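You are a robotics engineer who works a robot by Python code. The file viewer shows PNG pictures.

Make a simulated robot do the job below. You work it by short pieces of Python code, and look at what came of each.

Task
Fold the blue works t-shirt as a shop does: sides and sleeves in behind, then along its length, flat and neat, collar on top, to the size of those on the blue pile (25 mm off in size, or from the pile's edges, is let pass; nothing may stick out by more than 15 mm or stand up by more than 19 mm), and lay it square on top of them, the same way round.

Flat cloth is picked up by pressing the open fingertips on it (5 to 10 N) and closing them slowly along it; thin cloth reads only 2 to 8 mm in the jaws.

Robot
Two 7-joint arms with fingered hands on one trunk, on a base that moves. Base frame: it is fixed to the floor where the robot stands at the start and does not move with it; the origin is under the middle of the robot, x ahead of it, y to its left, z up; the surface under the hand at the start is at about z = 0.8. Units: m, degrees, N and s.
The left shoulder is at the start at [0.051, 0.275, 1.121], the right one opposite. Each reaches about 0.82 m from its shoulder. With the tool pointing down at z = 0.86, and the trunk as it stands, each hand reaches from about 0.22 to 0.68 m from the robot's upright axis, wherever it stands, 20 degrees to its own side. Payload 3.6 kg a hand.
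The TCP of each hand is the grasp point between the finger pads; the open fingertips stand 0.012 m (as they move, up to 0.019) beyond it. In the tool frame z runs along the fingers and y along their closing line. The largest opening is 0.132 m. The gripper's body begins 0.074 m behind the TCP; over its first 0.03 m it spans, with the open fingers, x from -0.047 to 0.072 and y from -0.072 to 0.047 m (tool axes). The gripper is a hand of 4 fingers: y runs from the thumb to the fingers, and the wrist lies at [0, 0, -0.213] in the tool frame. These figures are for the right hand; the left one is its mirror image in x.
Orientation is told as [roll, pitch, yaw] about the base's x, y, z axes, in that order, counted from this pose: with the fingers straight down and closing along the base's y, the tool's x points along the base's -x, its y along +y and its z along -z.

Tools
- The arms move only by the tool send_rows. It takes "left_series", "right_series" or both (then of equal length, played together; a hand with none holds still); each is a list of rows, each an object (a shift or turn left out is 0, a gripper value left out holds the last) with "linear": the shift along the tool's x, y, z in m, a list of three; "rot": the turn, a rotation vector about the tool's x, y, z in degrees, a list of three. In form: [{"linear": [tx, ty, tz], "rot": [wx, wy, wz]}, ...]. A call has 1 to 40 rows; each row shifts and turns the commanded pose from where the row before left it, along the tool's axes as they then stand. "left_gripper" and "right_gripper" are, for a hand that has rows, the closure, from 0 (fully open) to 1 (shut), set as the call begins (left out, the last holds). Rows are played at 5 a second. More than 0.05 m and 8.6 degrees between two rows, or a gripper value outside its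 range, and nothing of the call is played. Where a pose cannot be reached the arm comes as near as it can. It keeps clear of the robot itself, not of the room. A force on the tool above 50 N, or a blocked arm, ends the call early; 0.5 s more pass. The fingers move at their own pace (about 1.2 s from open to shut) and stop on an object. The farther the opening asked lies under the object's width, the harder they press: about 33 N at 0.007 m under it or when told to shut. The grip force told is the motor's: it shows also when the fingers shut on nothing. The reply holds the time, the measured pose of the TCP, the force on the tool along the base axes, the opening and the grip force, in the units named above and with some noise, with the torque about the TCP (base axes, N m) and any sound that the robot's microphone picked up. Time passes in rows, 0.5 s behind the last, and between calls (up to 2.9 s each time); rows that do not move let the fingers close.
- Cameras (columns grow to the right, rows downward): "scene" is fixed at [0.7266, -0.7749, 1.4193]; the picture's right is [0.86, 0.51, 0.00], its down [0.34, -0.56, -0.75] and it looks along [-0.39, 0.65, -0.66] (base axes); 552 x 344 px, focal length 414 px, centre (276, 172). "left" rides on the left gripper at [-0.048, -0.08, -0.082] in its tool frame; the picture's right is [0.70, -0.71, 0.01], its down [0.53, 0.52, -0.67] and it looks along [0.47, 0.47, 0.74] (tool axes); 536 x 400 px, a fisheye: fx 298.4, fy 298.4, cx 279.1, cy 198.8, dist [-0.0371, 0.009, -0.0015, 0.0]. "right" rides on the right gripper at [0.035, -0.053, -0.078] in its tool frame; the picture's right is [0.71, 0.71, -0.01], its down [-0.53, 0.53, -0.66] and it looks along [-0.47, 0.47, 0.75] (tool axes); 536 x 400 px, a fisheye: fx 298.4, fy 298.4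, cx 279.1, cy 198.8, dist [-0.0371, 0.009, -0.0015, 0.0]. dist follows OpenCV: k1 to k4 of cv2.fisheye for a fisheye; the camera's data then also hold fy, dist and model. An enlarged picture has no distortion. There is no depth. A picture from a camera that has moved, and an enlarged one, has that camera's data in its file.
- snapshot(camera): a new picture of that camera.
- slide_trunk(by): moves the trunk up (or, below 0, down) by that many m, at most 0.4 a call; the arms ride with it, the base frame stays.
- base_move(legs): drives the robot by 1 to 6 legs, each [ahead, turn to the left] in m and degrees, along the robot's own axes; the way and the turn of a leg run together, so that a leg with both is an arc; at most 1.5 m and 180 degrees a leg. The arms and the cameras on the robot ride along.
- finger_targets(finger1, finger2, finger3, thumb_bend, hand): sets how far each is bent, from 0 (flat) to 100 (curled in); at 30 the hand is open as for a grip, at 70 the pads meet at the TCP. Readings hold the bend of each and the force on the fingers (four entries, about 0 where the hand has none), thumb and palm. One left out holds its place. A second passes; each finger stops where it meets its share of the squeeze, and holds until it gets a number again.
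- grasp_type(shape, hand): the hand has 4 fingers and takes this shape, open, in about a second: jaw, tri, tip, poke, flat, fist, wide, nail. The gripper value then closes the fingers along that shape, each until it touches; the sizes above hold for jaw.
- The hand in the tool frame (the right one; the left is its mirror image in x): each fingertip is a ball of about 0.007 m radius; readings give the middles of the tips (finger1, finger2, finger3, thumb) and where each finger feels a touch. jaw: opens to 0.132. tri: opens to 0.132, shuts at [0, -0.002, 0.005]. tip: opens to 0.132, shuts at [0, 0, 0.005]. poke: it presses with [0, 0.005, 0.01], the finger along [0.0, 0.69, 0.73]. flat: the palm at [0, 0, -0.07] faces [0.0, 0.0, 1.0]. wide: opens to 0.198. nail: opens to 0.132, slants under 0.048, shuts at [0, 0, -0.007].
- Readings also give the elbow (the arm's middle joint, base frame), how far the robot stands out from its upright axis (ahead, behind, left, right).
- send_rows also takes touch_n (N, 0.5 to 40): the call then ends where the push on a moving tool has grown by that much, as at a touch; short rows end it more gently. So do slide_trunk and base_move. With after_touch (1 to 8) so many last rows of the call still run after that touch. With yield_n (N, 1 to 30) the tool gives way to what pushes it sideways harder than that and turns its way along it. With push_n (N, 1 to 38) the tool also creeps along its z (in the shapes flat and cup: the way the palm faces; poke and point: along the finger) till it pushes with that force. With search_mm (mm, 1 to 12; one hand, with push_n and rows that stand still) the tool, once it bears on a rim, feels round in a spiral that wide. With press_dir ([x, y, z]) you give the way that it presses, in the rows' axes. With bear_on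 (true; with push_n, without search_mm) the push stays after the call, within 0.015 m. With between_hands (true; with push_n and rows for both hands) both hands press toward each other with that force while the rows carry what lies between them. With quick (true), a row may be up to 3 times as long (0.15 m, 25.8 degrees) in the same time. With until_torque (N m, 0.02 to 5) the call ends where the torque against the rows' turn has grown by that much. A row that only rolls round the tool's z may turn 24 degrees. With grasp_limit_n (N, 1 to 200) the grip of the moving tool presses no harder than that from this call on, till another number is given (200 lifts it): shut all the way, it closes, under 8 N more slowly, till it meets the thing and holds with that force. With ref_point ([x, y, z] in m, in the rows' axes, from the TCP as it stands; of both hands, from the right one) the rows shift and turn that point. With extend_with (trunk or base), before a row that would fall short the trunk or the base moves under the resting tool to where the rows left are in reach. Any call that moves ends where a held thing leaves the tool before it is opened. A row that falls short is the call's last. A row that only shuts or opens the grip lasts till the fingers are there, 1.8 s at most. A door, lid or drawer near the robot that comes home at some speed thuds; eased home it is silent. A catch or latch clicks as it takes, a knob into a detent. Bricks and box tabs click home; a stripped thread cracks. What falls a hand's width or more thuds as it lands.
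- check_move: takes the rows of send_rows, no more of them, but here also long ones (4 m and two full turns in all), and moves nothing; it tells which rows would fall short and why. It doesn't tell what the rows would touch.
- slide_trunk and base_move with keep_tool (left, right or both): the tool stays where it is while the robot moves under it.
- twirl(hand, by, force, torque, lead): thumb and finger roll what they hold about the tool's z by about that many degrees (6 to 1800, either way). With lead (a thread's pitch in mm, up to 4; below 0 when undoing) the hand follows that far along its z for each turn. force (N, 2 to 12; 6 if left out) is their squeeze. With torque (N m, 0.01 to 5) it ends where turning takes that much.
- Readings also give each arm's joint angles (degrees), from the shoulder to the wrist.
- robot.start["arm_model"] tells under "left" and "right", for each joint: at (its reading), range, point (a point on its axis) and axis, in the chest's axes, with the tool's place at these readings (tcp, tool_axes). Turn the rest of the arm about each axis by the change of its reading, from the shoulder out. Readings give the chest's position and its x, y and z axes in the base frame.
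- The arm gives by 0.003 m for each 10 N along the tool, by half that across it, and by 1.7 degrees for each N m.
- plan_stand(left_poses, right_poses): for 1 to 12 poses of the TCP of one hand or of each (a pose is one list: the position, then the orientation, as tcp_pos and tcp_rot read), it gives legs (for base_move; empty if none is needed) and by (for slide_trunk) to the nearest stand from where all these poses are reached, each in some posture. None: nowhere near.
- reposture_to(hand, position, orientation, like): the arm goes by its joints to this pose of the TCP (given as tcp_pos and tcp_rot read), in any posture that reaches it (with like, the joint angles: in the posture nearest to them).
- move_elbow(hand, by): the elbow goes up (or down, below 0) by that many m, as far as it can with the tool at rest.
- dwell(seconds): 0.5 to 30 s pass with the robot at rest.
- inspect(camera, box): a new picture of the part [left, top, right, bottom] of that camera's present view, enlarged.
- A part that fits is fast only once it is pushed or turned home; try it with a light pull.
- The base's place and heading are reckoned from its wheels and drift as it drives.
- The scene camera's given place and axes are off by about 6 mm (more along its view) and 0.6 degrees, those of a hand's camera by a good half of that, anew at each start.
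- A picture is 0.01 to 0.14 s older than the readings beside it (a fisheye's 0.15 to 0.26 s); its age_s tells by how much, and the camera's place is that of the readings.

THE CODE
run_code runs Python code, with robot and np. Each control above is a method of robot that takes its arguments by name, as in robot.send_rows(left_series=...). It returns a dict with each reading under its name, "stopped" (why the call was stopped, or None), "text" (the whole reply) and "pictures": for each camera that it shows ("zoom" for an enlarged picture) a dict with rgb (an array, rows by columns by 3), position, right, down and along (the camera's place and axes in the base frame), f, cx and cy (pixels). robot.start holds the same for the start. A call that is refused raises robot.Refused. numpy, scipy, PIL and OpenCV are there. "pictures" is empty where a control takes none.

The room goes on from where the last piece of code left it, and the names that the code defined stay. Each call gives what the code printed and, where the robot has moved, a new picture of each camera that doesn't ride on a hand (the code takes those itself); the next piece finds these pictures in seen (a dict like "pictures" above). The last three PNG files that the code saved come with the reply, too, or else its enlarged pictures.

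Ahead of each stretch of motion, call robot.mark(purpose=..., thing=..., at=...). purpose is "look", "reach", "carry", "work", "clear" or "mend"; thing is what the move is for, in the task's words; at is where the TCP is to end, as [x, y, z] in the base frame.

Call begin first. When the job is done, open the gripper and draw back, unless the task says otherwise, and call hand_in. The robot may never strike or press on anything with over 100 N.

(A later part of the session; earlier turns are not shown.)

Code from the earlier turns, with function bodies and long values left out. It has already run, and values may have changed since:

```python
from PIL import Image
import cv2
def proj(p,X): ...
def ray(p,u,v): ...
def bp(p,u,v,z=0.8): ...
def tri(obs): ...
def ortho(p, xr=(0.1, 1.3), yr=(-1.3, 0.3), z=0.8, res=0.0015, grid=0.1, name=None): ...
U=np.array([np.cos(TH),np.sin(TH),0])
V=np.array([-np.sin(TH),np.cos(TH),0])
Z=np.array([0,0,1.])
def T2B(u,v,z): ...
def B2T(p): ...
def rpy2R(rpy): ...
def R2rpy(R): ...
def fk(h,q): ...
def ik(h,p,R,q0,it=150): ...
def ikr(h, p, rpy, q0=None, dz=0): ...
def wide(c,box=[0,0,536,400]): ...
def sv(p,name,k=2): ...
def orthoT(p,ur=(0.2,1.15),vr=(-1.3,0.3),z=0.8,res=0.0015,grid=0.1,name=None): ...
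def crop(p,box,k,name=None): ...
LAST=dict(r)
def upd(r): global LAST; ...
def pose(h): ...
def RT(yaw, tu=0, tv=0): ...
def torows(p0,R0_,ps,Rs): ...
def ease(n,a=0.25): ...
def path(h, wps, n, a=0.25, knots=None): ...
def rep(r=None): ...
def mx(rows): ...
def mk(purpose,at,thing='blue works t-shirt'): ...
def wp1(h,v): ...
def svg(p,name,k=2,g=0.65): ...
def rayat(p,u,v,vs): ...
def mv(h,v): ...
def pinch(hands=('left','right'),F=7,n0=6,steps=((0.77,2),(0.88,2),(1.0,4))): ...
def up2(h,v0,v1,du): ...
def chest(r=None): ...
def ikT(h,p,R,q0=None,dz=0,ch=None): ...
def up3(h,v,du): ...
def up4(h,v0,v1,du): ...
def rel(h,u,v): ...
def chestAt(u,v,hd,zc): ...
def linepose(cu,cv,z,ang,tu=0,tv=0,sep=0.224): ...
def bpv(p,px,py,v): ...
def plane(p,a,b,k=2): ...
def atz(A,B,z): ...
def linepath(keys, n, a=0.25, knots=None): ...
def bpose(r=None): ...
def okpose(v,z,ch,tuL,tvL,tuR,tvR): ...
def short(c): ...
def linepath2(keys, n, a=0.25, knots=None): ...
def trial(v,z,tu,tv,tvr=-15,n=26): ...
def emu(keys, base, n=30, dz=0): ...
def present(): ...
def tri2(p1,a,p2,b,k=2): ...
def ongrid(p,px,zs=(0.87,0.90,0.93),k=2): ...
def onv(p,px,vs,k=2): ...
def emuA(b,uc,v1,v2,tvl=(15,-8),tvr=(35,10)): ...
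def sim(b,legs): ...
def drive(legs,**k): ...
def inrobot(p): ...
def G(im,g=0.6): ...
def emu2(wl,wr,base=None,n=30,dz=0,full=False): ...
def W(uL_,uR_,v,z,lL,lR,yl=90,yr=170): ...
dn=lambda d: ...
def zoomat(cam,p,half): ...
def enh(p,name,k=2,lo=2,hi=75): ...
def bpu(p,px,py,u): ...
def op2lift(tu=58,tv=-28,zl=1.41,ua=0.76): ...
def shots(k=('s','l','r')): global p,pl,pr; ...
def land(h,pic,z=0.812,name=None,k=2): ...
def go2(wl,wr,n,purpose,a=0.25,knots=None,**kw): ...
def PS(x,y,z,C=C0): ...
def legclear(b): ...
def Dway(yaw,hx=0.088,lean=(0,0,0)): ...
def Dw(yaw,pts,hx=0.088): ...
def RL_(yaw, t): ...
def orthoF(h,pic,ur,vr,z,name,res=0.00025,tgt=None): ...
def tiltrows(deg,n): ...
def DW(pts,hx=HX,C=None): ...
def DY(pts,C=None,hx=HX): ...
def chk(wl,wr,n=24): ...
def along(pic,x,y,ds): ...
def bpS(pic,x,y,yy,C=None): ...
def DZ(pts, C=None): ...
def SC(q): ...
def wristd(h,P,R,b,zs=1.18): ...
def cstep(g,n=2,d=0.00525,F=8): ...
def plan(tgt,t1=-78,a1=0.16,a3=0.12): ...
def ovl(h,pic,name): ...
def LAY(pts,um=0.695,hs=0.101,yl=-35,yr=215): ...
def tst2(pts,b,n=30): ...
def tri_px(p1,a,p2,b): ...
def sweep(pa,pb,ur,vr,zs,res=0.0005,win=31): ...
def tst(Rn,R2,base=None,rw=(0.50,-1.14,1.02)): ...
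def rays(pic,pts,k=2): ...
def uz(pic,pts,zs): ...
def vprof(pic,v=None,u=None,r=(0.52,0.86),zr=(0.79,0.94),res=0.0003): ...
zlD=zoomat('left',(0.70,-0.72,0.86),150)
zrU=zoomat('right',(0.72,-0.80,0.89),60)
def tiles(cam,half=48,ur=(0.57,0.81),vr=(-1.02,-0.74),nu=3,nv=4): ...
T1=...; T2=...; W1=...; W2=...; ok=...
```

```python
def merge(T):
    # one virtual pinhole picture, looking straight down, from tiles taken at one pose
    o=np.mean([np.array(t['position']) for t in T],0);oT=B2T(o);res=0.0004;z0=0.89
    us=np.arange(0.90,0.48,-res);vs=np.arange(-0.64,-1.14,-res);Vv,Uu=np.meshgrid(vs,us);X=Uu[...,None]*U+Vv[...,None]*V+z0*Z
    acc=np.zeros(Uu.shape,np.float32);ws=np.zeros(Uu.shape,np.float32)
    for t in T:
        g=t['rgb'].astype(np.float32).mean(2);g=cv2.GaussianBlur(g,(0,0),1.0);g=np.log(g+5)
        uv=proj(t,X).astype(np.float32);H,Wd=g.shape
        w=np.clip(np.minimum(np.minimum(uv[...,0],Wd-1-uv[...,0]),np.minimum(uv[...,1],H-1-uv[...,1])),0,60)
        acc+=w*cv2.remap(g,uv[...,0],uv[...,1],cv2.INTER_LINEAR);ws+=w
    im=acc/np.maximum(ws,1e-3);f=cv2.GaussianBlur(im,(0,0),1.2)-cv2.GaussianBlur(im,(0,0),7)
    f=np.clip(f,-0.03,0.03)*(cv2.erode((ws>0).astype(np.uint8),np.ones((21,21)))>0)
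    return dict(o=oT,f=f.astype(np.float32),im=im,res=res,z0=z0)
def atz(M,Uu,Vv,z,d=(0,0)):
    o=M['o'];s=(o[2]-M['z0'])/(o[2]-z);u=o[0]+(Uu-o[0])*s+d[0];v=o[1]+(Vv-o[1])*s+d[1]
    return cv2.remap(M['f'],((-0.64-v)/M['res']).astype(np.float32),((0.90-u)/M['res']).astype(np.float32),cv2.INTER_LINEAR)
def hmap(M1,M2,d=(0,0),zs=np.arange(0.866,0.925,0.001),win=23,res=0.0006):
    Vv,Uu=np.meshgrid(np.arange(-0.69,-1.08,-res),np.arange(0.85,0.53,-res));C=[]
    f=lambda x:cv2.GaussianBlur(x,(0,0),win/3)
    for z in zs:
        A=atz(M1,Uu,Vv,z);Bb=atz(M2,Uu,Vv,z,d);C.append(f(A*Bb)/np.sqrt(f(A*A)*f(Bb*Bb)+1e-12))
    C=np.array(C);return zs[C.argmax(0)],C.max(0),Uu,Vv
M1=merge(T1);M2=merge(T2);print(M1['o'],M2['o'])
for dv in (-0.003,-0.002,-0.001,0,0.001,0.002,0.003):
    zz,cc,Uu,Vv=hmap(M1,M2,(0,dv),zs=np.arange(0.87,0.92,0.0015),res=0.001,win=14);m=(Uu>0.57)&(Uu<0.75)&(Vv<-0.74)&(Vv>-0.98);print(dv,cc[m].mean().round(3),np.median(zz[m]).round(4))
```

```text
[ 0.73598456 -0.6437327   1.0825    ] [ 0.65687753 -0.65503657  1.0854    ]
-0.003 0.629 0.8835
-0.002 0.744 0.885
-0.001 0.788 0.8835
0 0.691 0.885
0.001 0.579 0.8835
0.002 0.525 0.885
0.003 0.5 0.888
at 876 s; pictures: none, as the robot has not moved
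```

```python
from scipy.ndimage import median_filter
zz,cc,Uu,Vv=hmap(M1,M2,(0,-0.0013),win=17)
def showh(zz,cc,Uu,Vv,name,thr=0.7,lo=0.87,hi=0.915):
    zf=median_filter(zz,9);im=cv2.applyColorMap(np.uint8(np.clip((zf-lo)/(hi-lo),0,1)*255),cv2.COLORMAP_JET)[...,::-1].copy();im[cc<thr]=40
    im=cv2.resize(im,None,fx=2,fy=2,interpolation=cv2.INTER_NEAREST)
    for r in range(15,zz.shape[0],30):
        for c in range(15,zz.shape[1],33):
            if cc[r,c]>thr: cv2.putText(im,f'{zf[r,c]*1000:.0f}',(2*c-14,2*r+4),0,0.45,(0,0,0),1)
        cv2.putText(im,f'{Uu[r,0]:.3f}',(0,2*r+4),0,0.4,(255,255,255),1)
    for c in range(15,zz.shape[1],33): cv2.putText(im,f'{Vv[0,c]:.2f}',(2*c-20,10),0,0.4,(255,255,255),1)
    Image.fromarray(im).save(name);m=(cc>thr)&(Uu>0.555)&(Uu<0.82)&(Vv<-0.73)&(Vv>-1.03);print(np.percentile(zf[m],[5,25,50,75,95,99]).round(3),m.mean().round(2))
showh(zz,cc,Uu,Vv,'o.png')
```

```text
[0.873 0.88  0.885 0.89  0.897 0.909] 0.4
at 876 s; pictures: o.png
```

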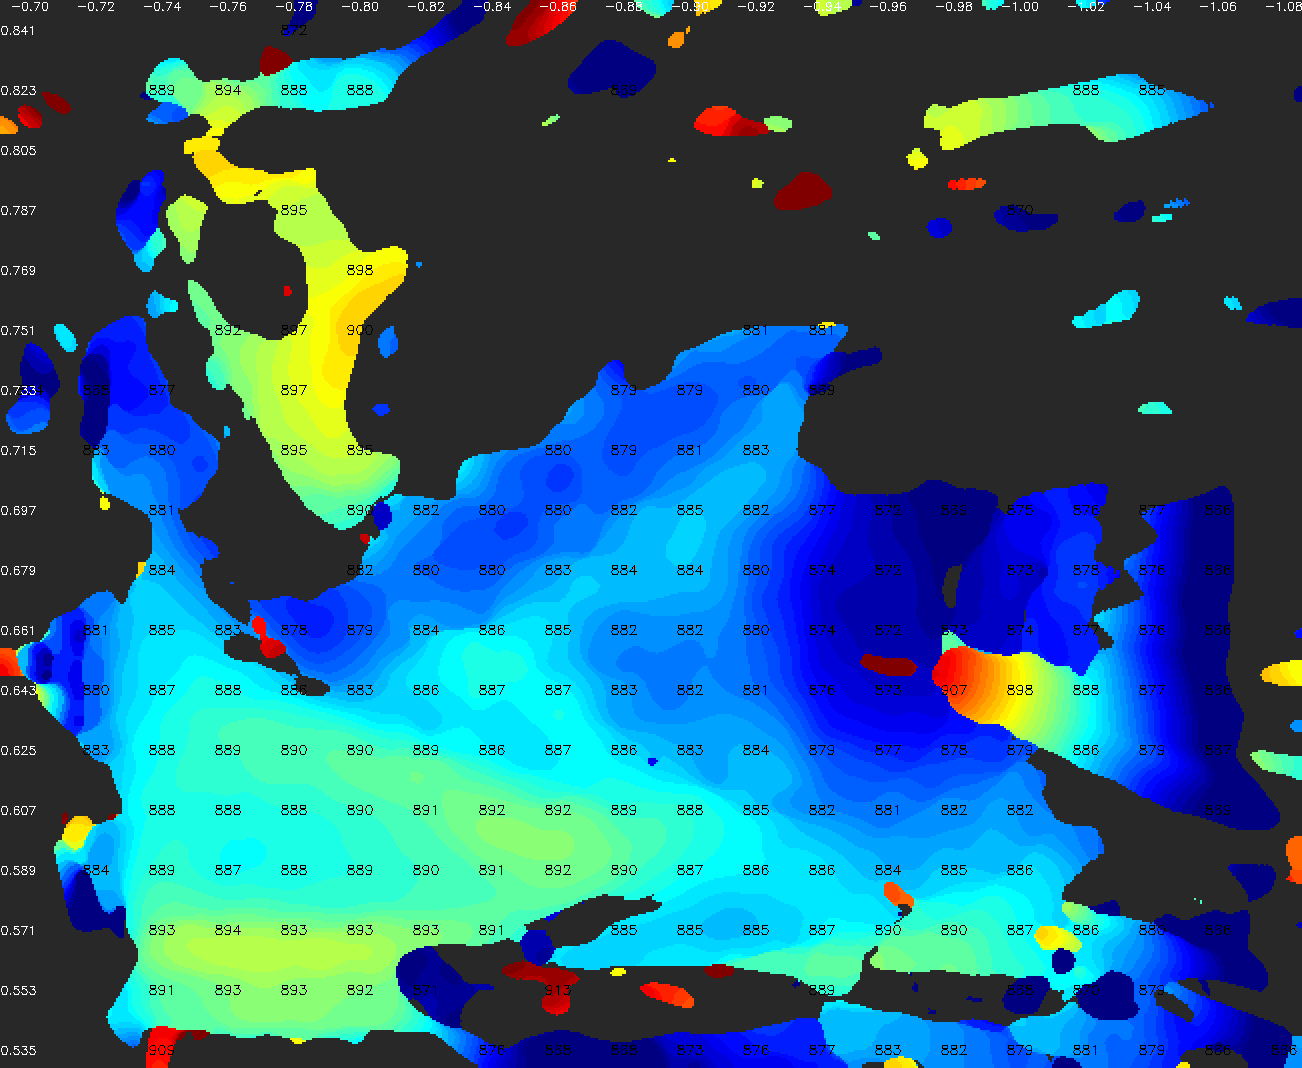

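```python
def mosaic(T,ur,vr,z,res=0.0003,grid=0.01):
    us=np.arange(ur[1],ur[0],-res);vs=np.arange(vr[1],vr[0],-res);Vv,Uu=np.meshgrid(vs,us);X=Uu[...,None]*U+Vv[...,None]*V+z*Z
    acc=np.zeros(Uu.shape+(3,),np.float32);ws=np.zeros(Uu.shape,np.float32)
    for i,t in enumerate(T):
        uv=proj(t,X).astype(np.float32);H,Wd=t['rgb'].shape[:2]
        w=np.clip(np.minimum(np.minimum(uv[...,0],Wd-1-uv[...,0]),np.minimum(uv[...,1],H-1-uv[...,1])),0,60)*(t['f']/1000)**4
        acc+=w[...,None]*cv2.remap(t['rgb'],uv[...,0],uv[...,1],cv2.INTER_LINEAR);ws+=w
    im=G(np.uint8(acc/np.maximum(ws,1e-9)[...,None]),0.55).copy();ov=im.copy()
    for x in np.arange(np.ceil(ur[0]/0.02)*0.02,ur[1],0.02):
        r=int(round((ur[1]-x)/res));cv2.line(ov,(0,r),(im.shape[1],r),(255,255,0),1);cv2.putText(im,f'{x:.2f}',(2,r-2),0,0.4,(255,30,30),1)
    for y in np.arange(np.ceil(vr[0]/grid)*grid,vr[1],grid):
        c=int(round((vr[1]-y)/res));cv2.line(ov,(c,0),(c,im.shape[0]),(255,255,0),1);cv2.putText(im,f'{-y:.2f}'[-3:],(c+2,12),0,0.4,(255,30,30),1)
    return cv2.addWeighted(im,0.75,ov,0.25,0)
Image.fromarray(np.hstack([mosaic(T1+[W1],(0.53,0.86),(-0.77,-0.67),z) for z in (0.808,0.845,0.872)])).save('o.png')
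zrV=zoomat('right',(0.68,-1.05,0.87),85);svg(zrV,'b.png')
```

```text
at 876 s; pictures: o.png, b.png
```

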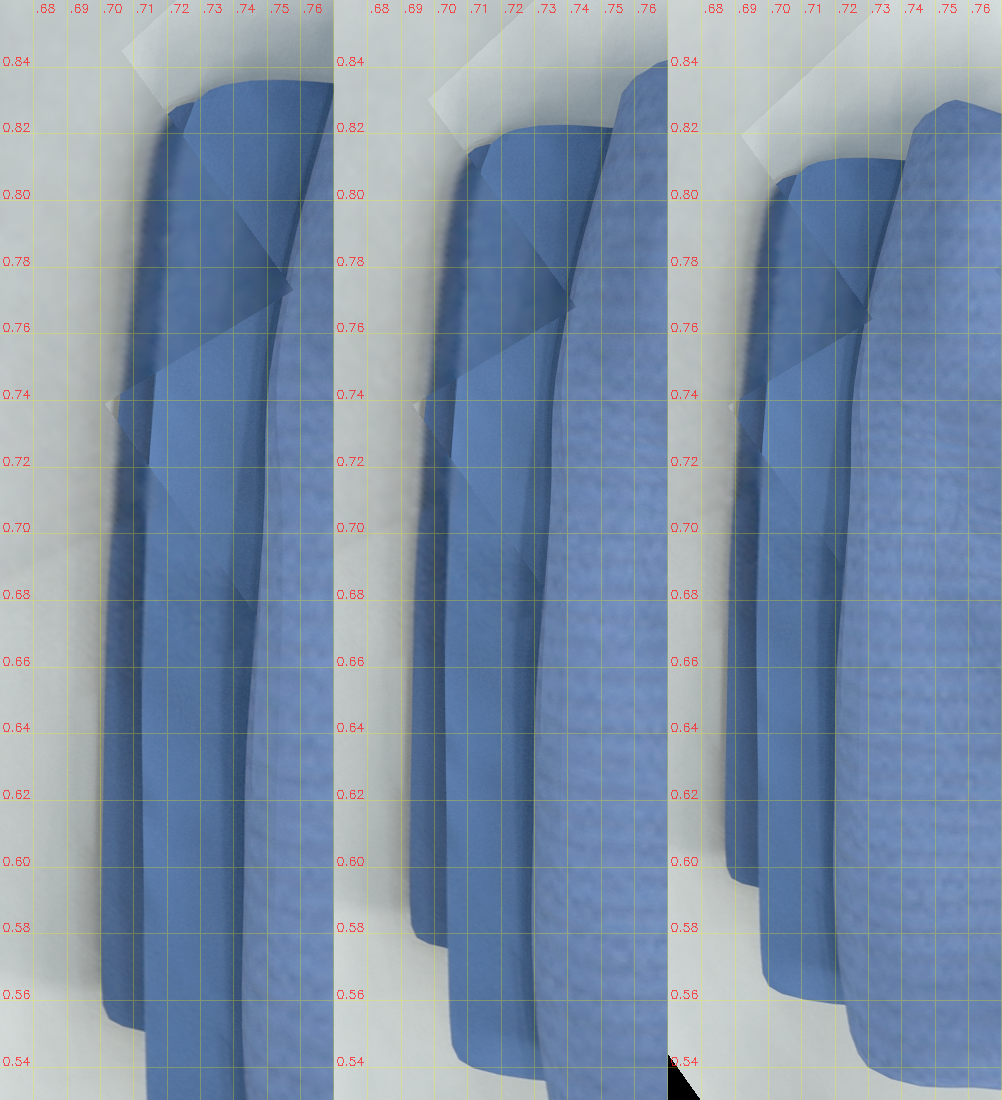

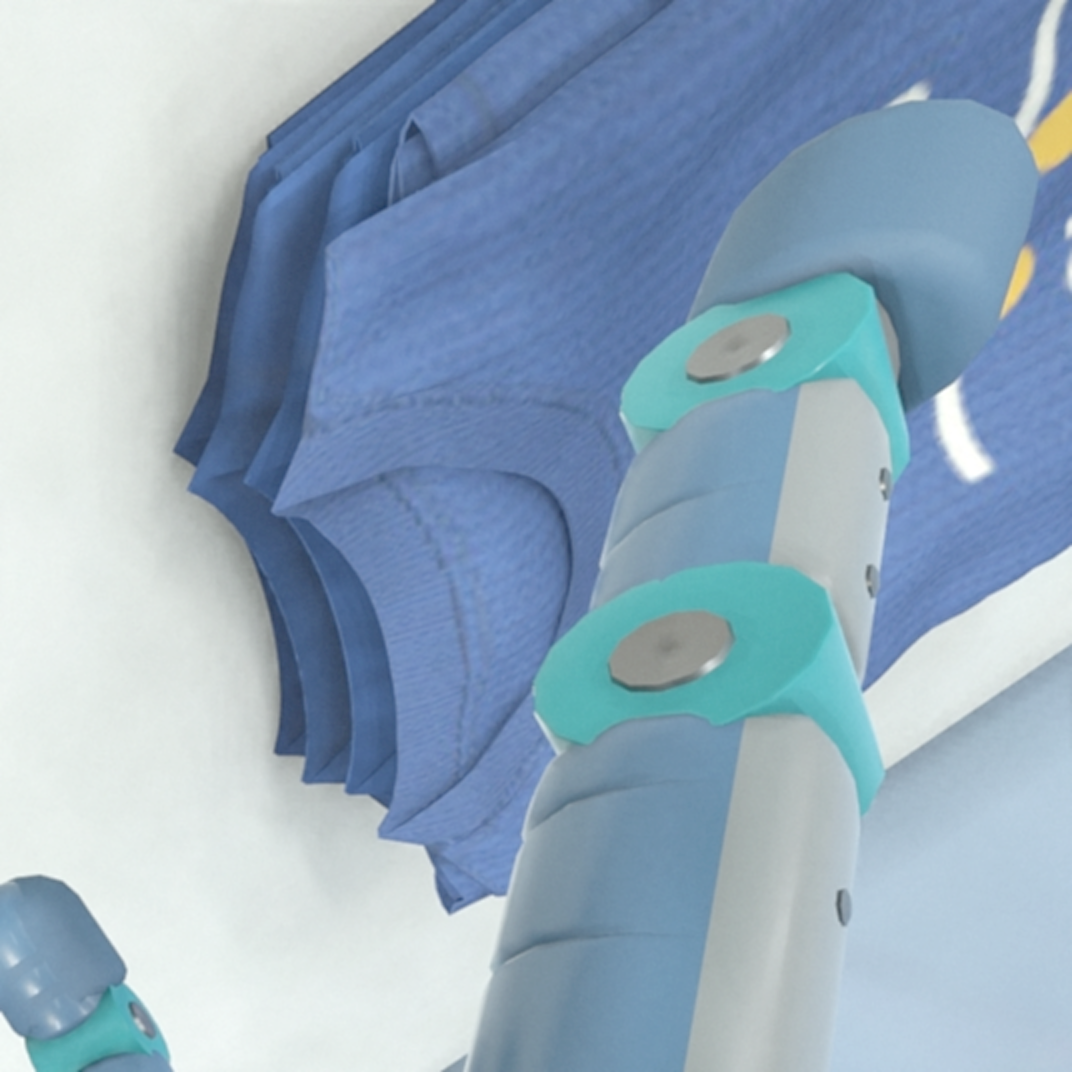

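```python
for nm,q,zs in (('my near tip',(275,512),(0.87,0.877,0.884)),('pile near tip',(247,485),(0.84,0.845,0.85)),('my far tip',(380,835),(0.87,0.877,0.884)),('pile far tip',(347,792),(0.84,0.845,0.85)),('my near sh',(327,246),(0.875,0.882)),('pile near sh',(330,200),(0.84,0.845)),('hem far',(450,912),(0.865,0.875)),('hem near',(410,120),(0.86,0.868)),('bottom tips',(175,452),(0.805,)),('bottom tips',(277,753),(0.805,))):
    print(nm,[tuple(map(float,B2T(bp(zrV,q[0]/2,q[1]/2,z)).round(3))) for z in zs])
print('near tip', tri2(zrV,(275,512),W1,(275,573)), 'near sh', tri2(zrV,(327,246),W1,(207,548)))
```

```text
my near tip [(0.61, -1.065, 0.87), (0.604, -1.069, 0.877), (0.599, -1.073, 0.884)]
pile near tip [(0.617, -1.054, 0.84), (0.614, -1.056, 0.845), (0.61, -1.059, 0.85)]
my far tip [(0.759, -1.062, 0.87), (0.749, -1.066, 0.877), (0.74, -1.071, 0.884)]
pile far tip [(0.764, -1.052, 0.84), (0.758, -1.055, 0.845), (0.752, -1.058, 0.85)]
my near sh [(0.552, -1.037, 0.875), (0.548, -1.042, 0.882)]
pile near sh [(0.561, -1.009, 0.84), (0.559, -1.013, 0.845)]
hem far [(0.835, -1.04, 0.865), (0.819, -1.047, 0.875)]
hem near [(0.548, -1.0, 0.86), (0.544, -1.006, 0.868)]
bottom tips [(0.613, -1.053, 0.805)]
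bottom tips [(0.759, -1.056, 0.805)]
near tip (array([ 0.605, -1.064,  0.87 ]), np.float64(0.009)) near sh (array([ 0.546, -1.038,  0.878]), np.float64(0.01))
at 876 s; pictures: none, as the robot has not moved
```

```python
RLz=RT(177,0,0)
ok=go2([((0.688,-0.77,0.94),RLz),((0.688,-0.77,0.898),RLz)],None,10,'mend',left_gripper=1.0)
if ok:
    upd(robot.send_rows(left_series=[{'linear':[0,0,0.003],'rot':[0,0,0]}]*7,touch_n=4));rep();print(LAST['left_finger forces'],LAST['left_fingertips'])
    wl=wide('left');svg(wl,'a.png')
    zrW=zoomat('right',(0.64,-0.93,0.88),100);svg(zrW,'b.png')
```

```text
10 [(0.016, 0.5)] OK
t 878.8 stopped None
left [ 0.689  -0.7688  0.8978] rot [0.3, -0.1, 170.2] F [-0.2 -0.   0. ] open 0.0 grip 32.9 q [ 74.  97. -92. 125. -90.  64. 172.]
right [ 0.4966 -1.2156  1.0299] rot [8.3, 16.5, -85.1] F [-0.1 -0.   0.3] open 0.0296 grip 0.0 q [  87.   33.  -61.   76.  -77.   90. -171.]
t 880.7 stopped None
left [ 0.689  -0.7694  0.8776] rot [0.4, 0.0, 170.2] F [ 0.  -0.1  3.1] open 0.0 grip 33.4 q [ 72.  96. -93. 124. -93.  62. 173.]
right [ 0.4964 -1.2157  1.0299] rot [8.3, 16.5, -85.1] F [0.  0.  0.4] open 0.0296 grip 0.1 q [  87.   33.  -61.   76.  -77.   90. -171.]
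[0.0, 0.0, 0.0, 0.0, 0.1, 0.1] [[-0.0809, 0.0005, 0.0023], [-0.0005, 0.0048, 0.0049], [0.0763, -0.0002, 0.0027], [-0.0003, 0.0004, 0.003]]
at 881 s; pictures: scene, a.png, b.png
```

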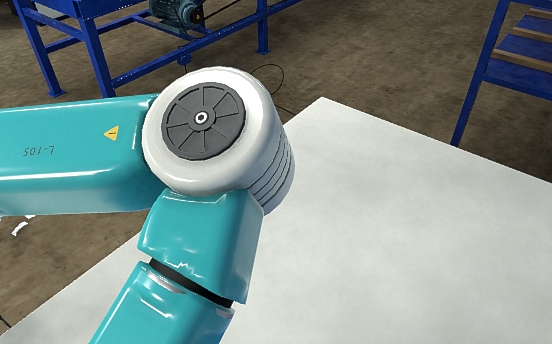

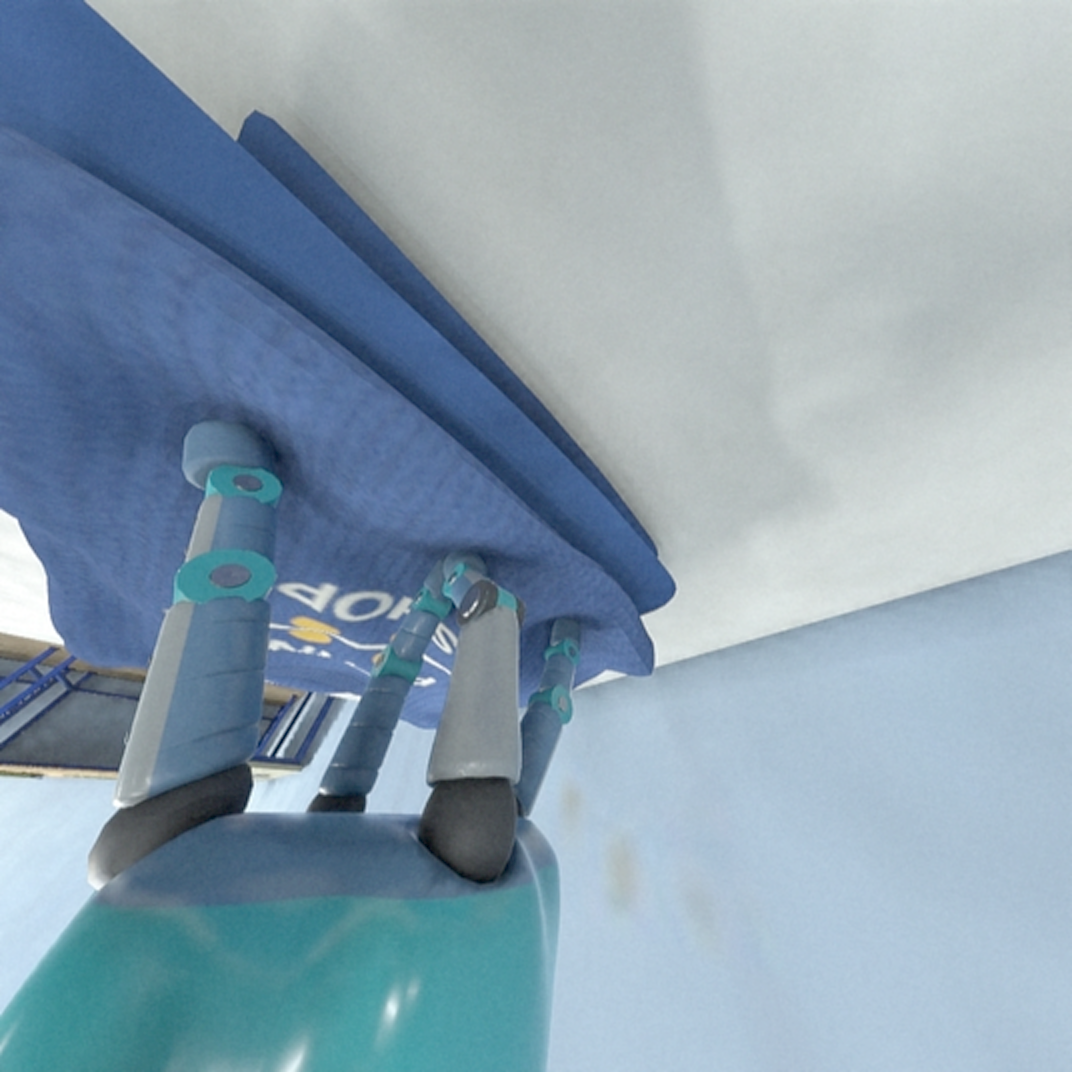

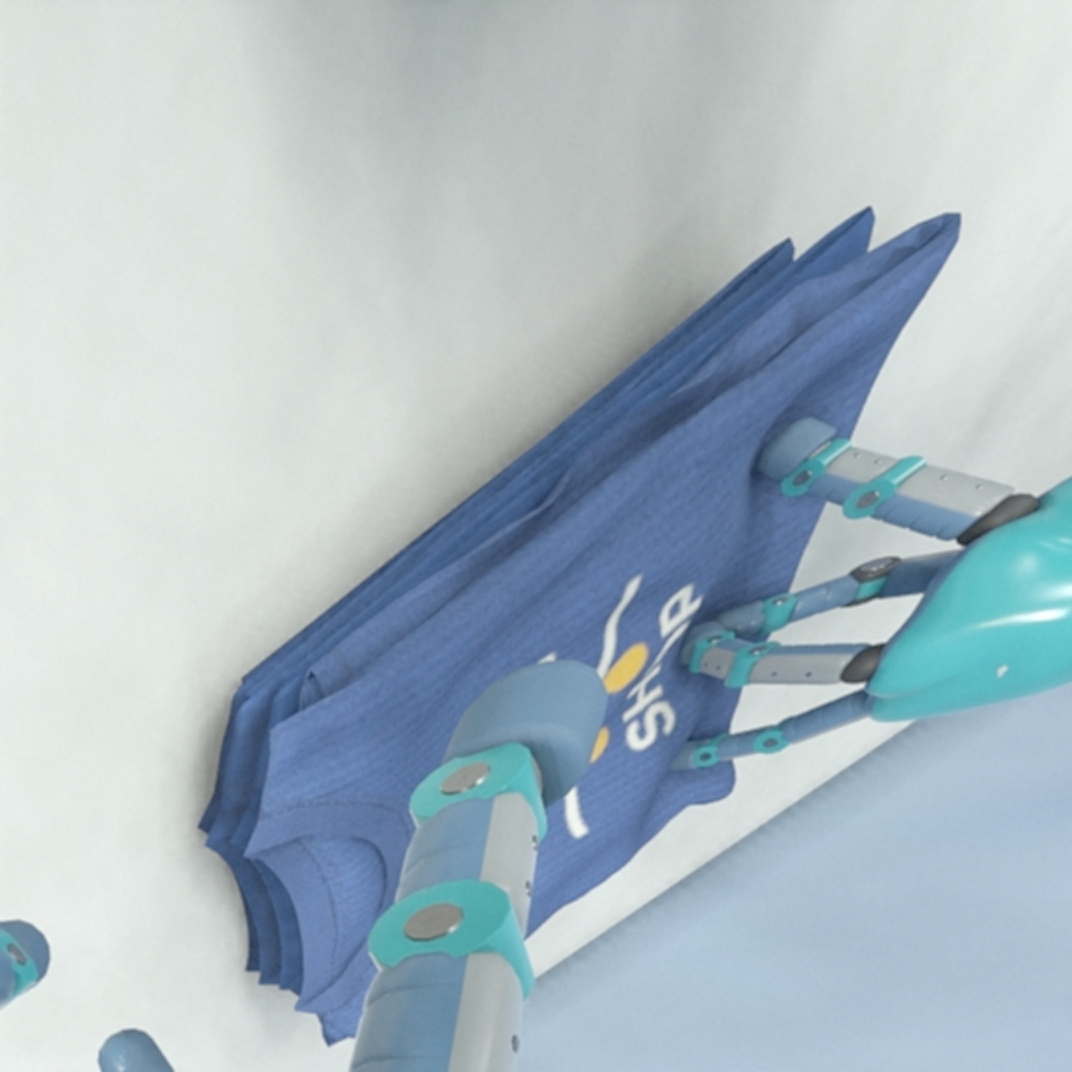

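```python
robot.mark(purpose='mend',thing='blue works t-shirt',at=list(T2B(0.689,-0.755,0.877)))
upd(robot.send_rows(left_series=path('left',[((0.6895,-0.755,0.8768),RT(176.5,0,0))],6)));rep();print([l for l in LAST['text'].split('\n') if 'short' in l or 'sound' in l])
zrX=zoomat('right',(0.64,-0.93,0.88),100);svg(zrX,'b.png')
zrY=zoomat('right',(0.68,-1.05,0.87),85);svg(zrY,'a.png')
```

```text
t 882.4 stopped None
left [ 0.689  -0.7555  0.8769] rot [0.0, 0.1, 169.2] F [ 0.4 -2.1  2.3] open 0.0 grip 32.5 q [ 71.  98. -93. 125. -93.  61. 170.]
right [ 0.4965 -1.2159  1.0299] rot [8.3, 16.5, -85.1] F [ 0.  -0.1  0.3] open 0.0296 grip 0.0 q [  87.   33.  -61.   76.  -77.   90. -171.]
[]
at 883 s; pictures: scene, b.png, a.png
```

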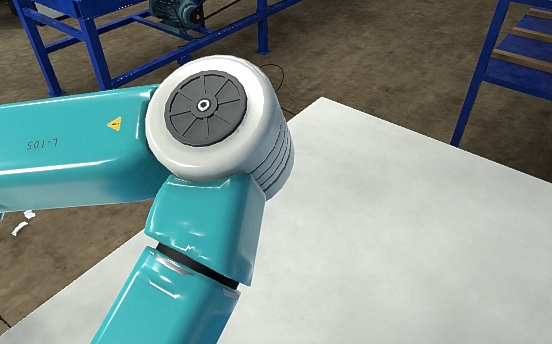

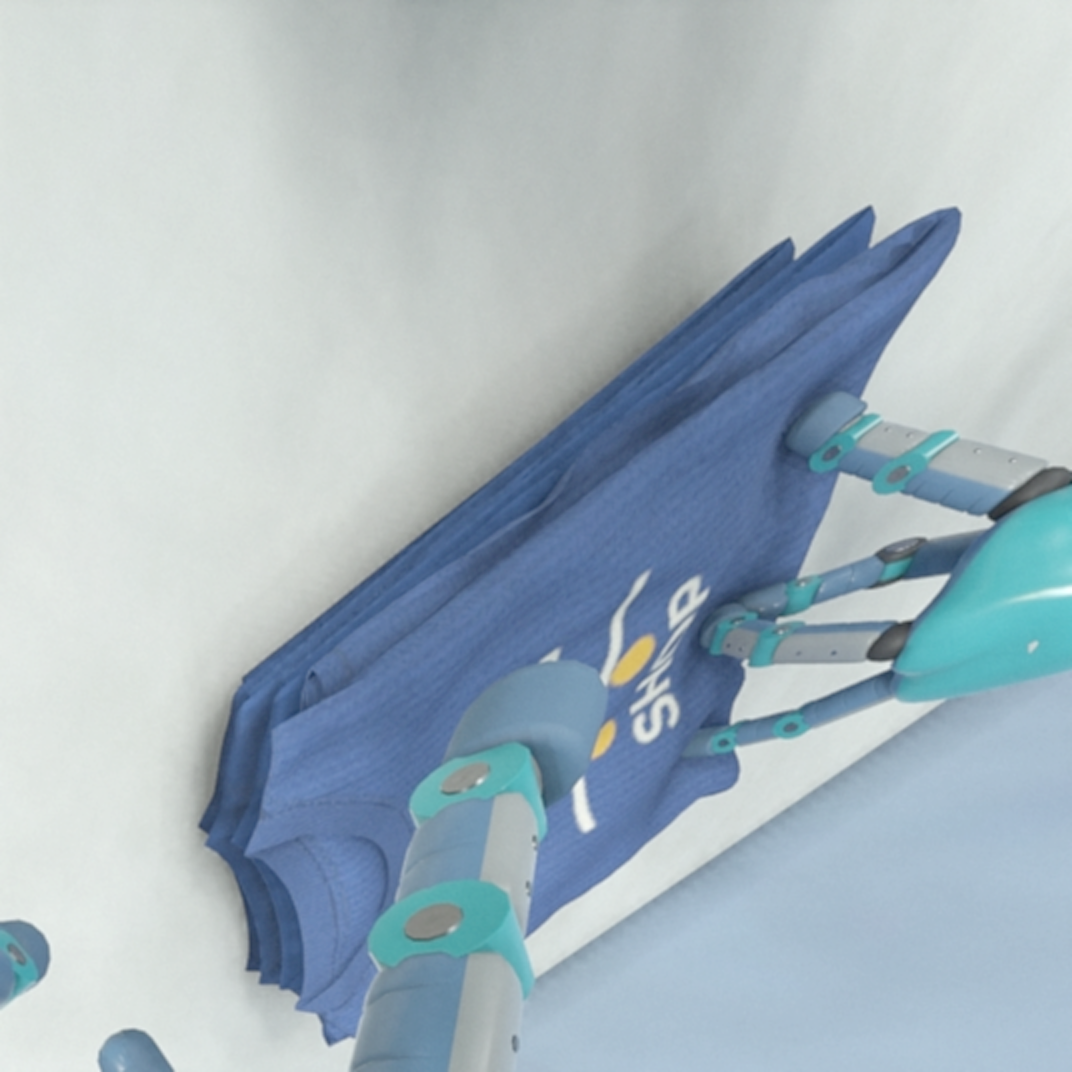

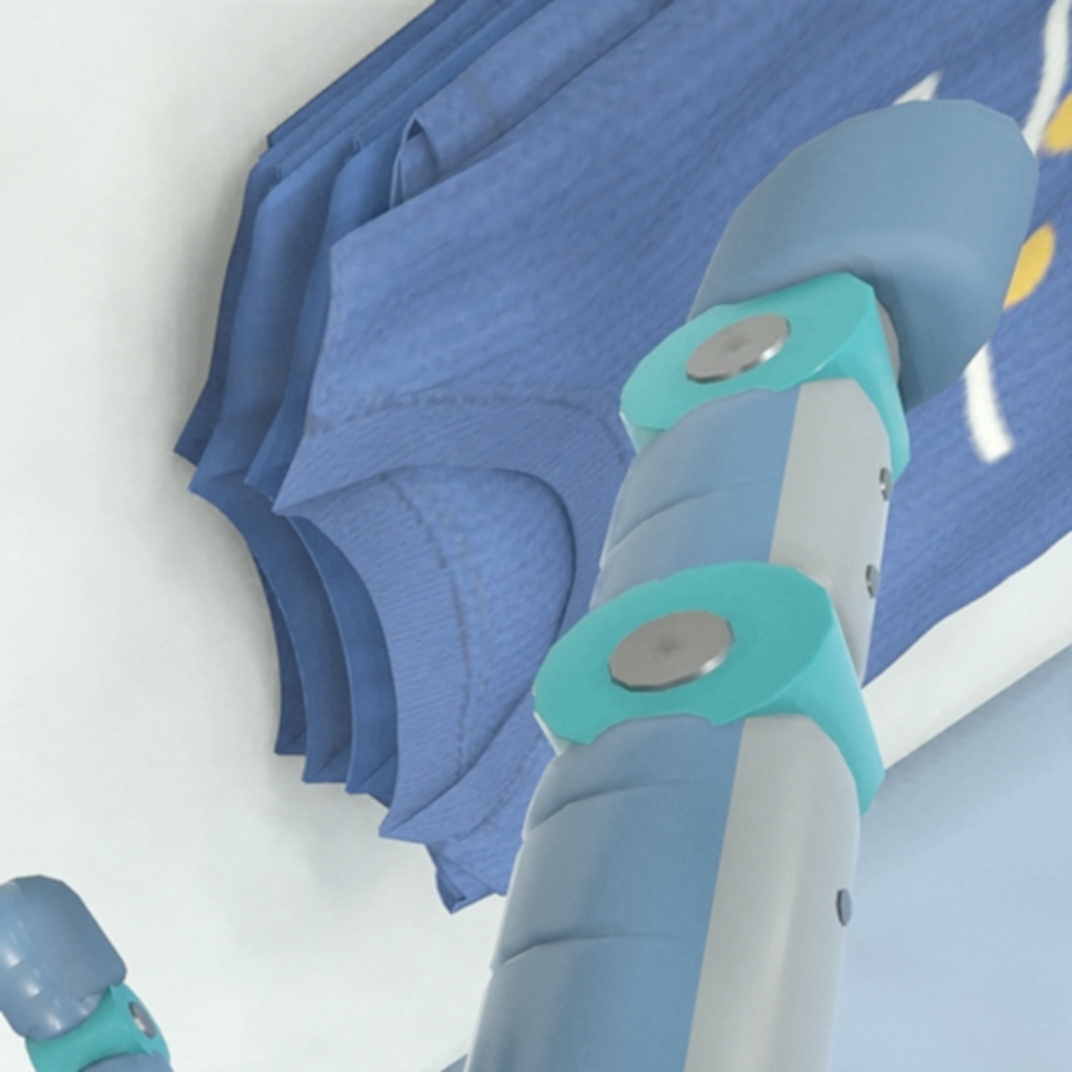

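```python
upd(robot.send_rows(left_series=path('left',[((0.6895,-0.744,0.8762),RT(176.5,0,0))],5)));rep()
zrX=zoomat('right',(0.64,-0.93,0.88),100);svg(zrX,'b.png')
zrY=zoomat('right',(0.68,-1.05,0.87),85);svg(zrY,'a.png');svg(wide('left'),'l.png')
```

```text
t 884.0 stopped None
left [ 0.6898 -0.7444  0.8767] rot [-0.3, -0.2, 169.1] F [-0.3 -2.4  2.5] open 0.0 grip 33.2 q [ 71.  99. -93. 125. -93.  61. 168.]
right [ 0.4964 -1.2159  1.0299] rot [8.3, 16.5, -85.1] F [-0.1 -0.   0.2] open 0.0296 grip 0.0 q [  87.   33.  -61.   76.  -77.   90. -171.]
at 884 s; pictures: scene, b.png, a.png, l.png
```

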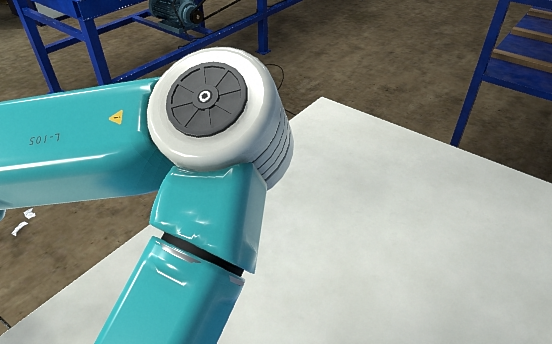

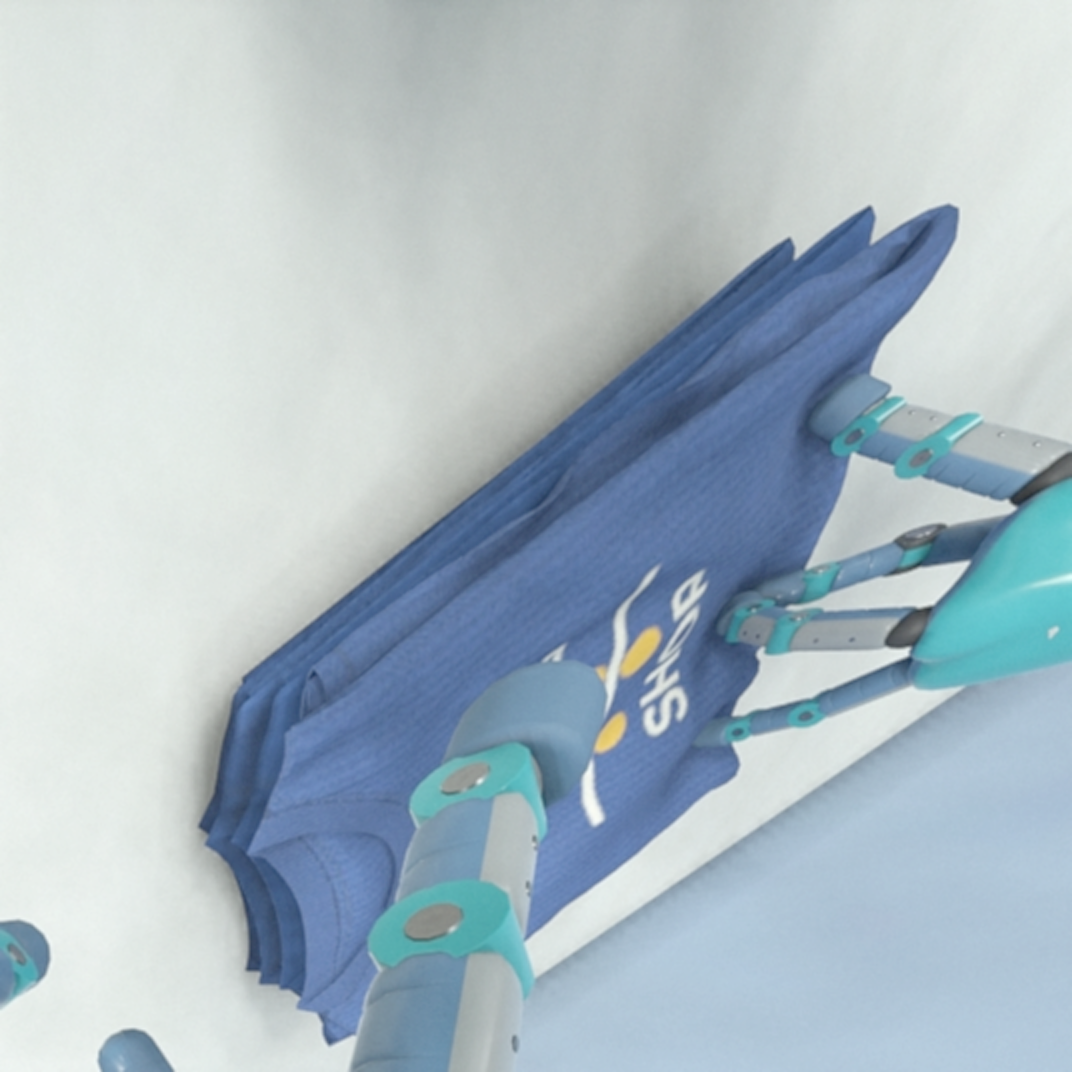

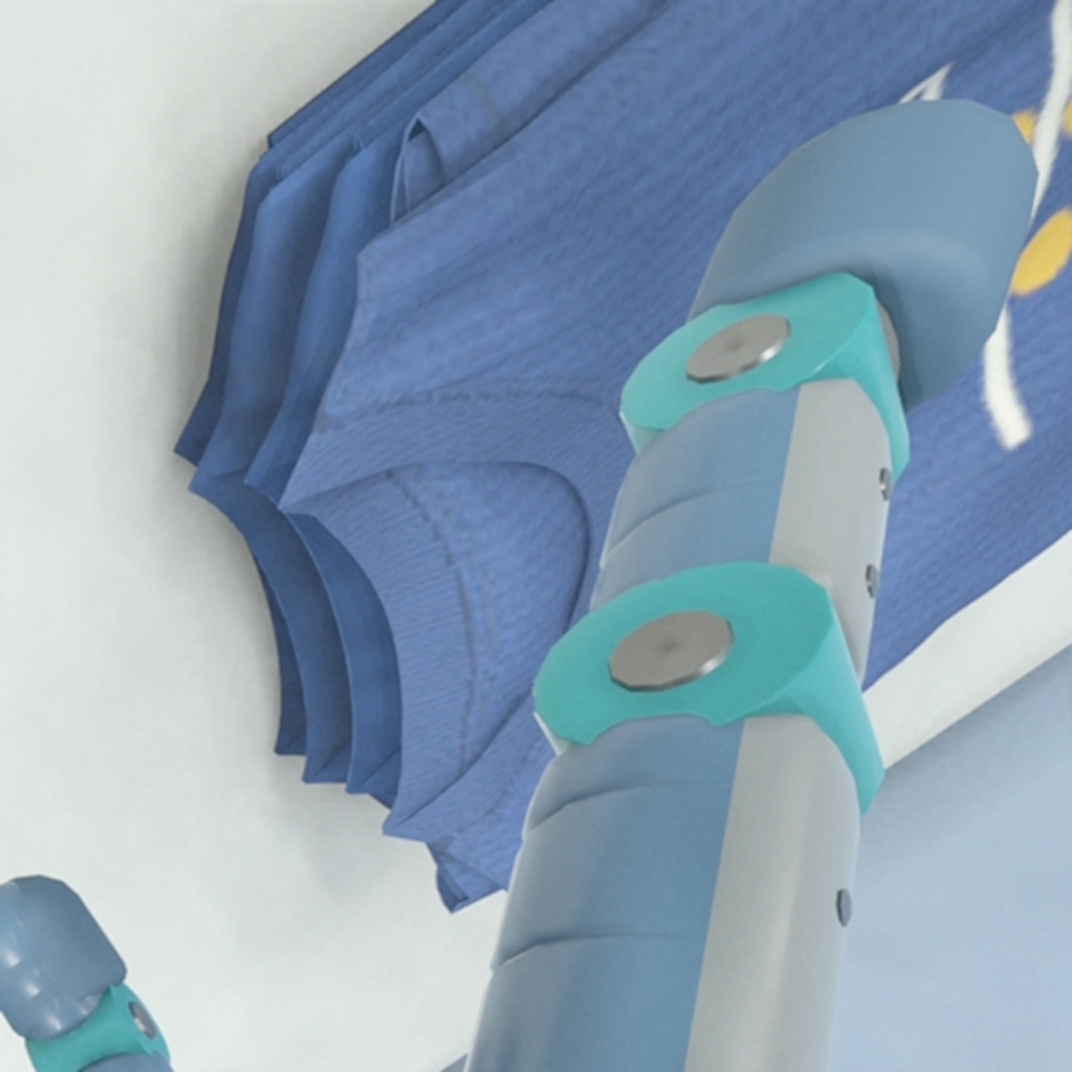

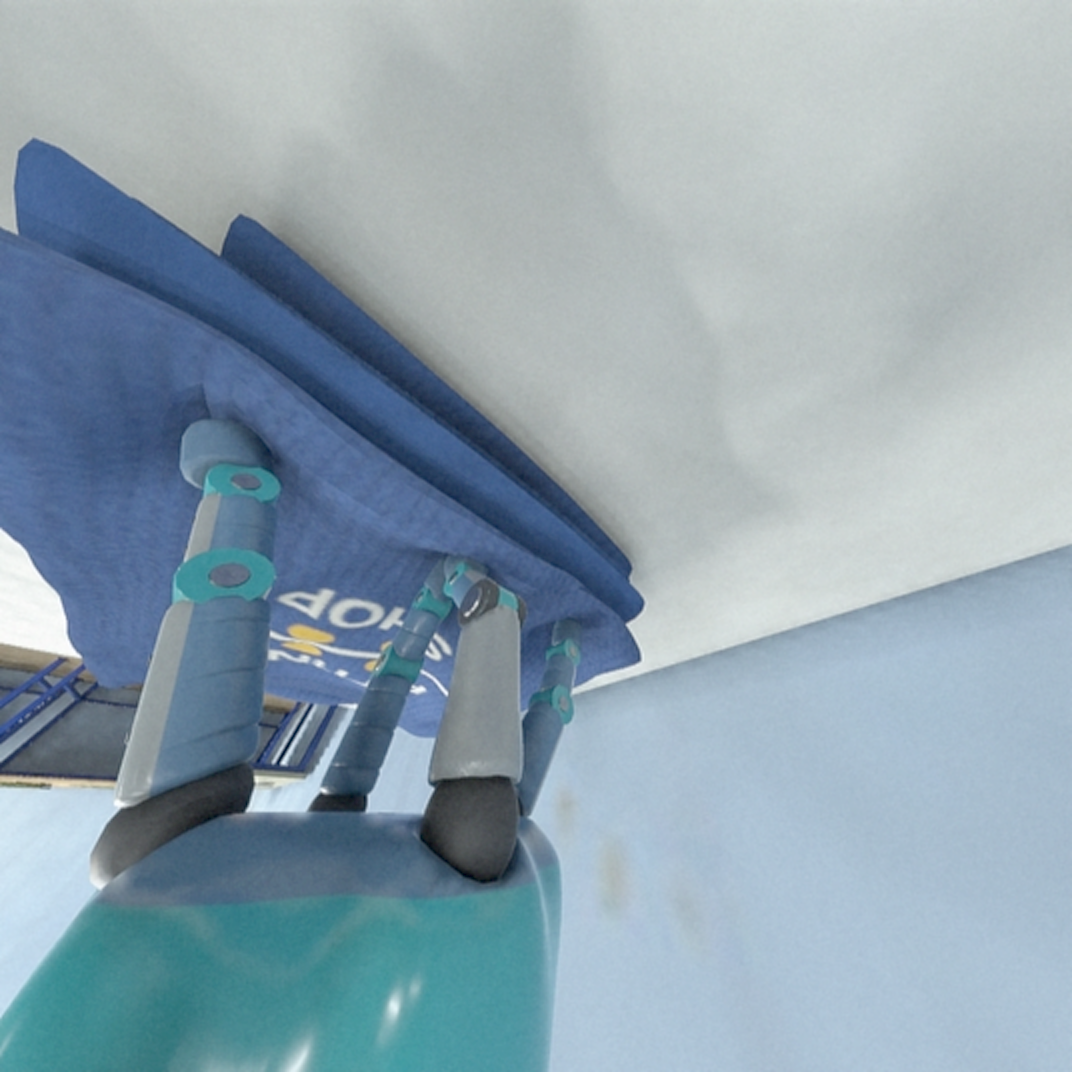

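```python
ok=go2([((0.69,-0.745,0.90),RT(176,0,0)),((0.69,-0.75,1.01),RT(172,0,0))],None,12,'clear',left_gripper=0.76)
T3=tiles('left',nu=4,nv=5,vr=(-1.02,-0.72));W3=wide('left');svg(W3,'a.png')
Image.fromarray(np.hstack([mosaic(T3+[W3],(0.53,0.86),(-0.77,-0.67),z) for z in (0.845,0.872)]+[mosaic(T2+[W2],(0.53,0.86),(-0.77,-0.67),0.872)])).save('o.png')
zrX=zoomat('right',(0.64,-0.93,0.88),100);svg(zrX,'b.png')
```

```text
12 [(0.015, 0.5)] OK
t 887.0 stopped None
left [ 0.6892 -0.7495  1.0081] rot [-0.3, 0.1, 164.8] F [-0.1 -0.1 -0.2] open 0.0315 grip 0.1 q [ 82. 107. -80. 126. -76.  80. 159.]
right [ 0.4966 -1.2155  1.0299] rot [8.3, 16.5, -85.1] F [-0.1 -0.   0.4] open 0.0296 grip 0.1 q [  87.   33.  -61.   76.  -77.   90. -171.]
at 887 s; pictures: scene, a.png, o.png, b.png
```

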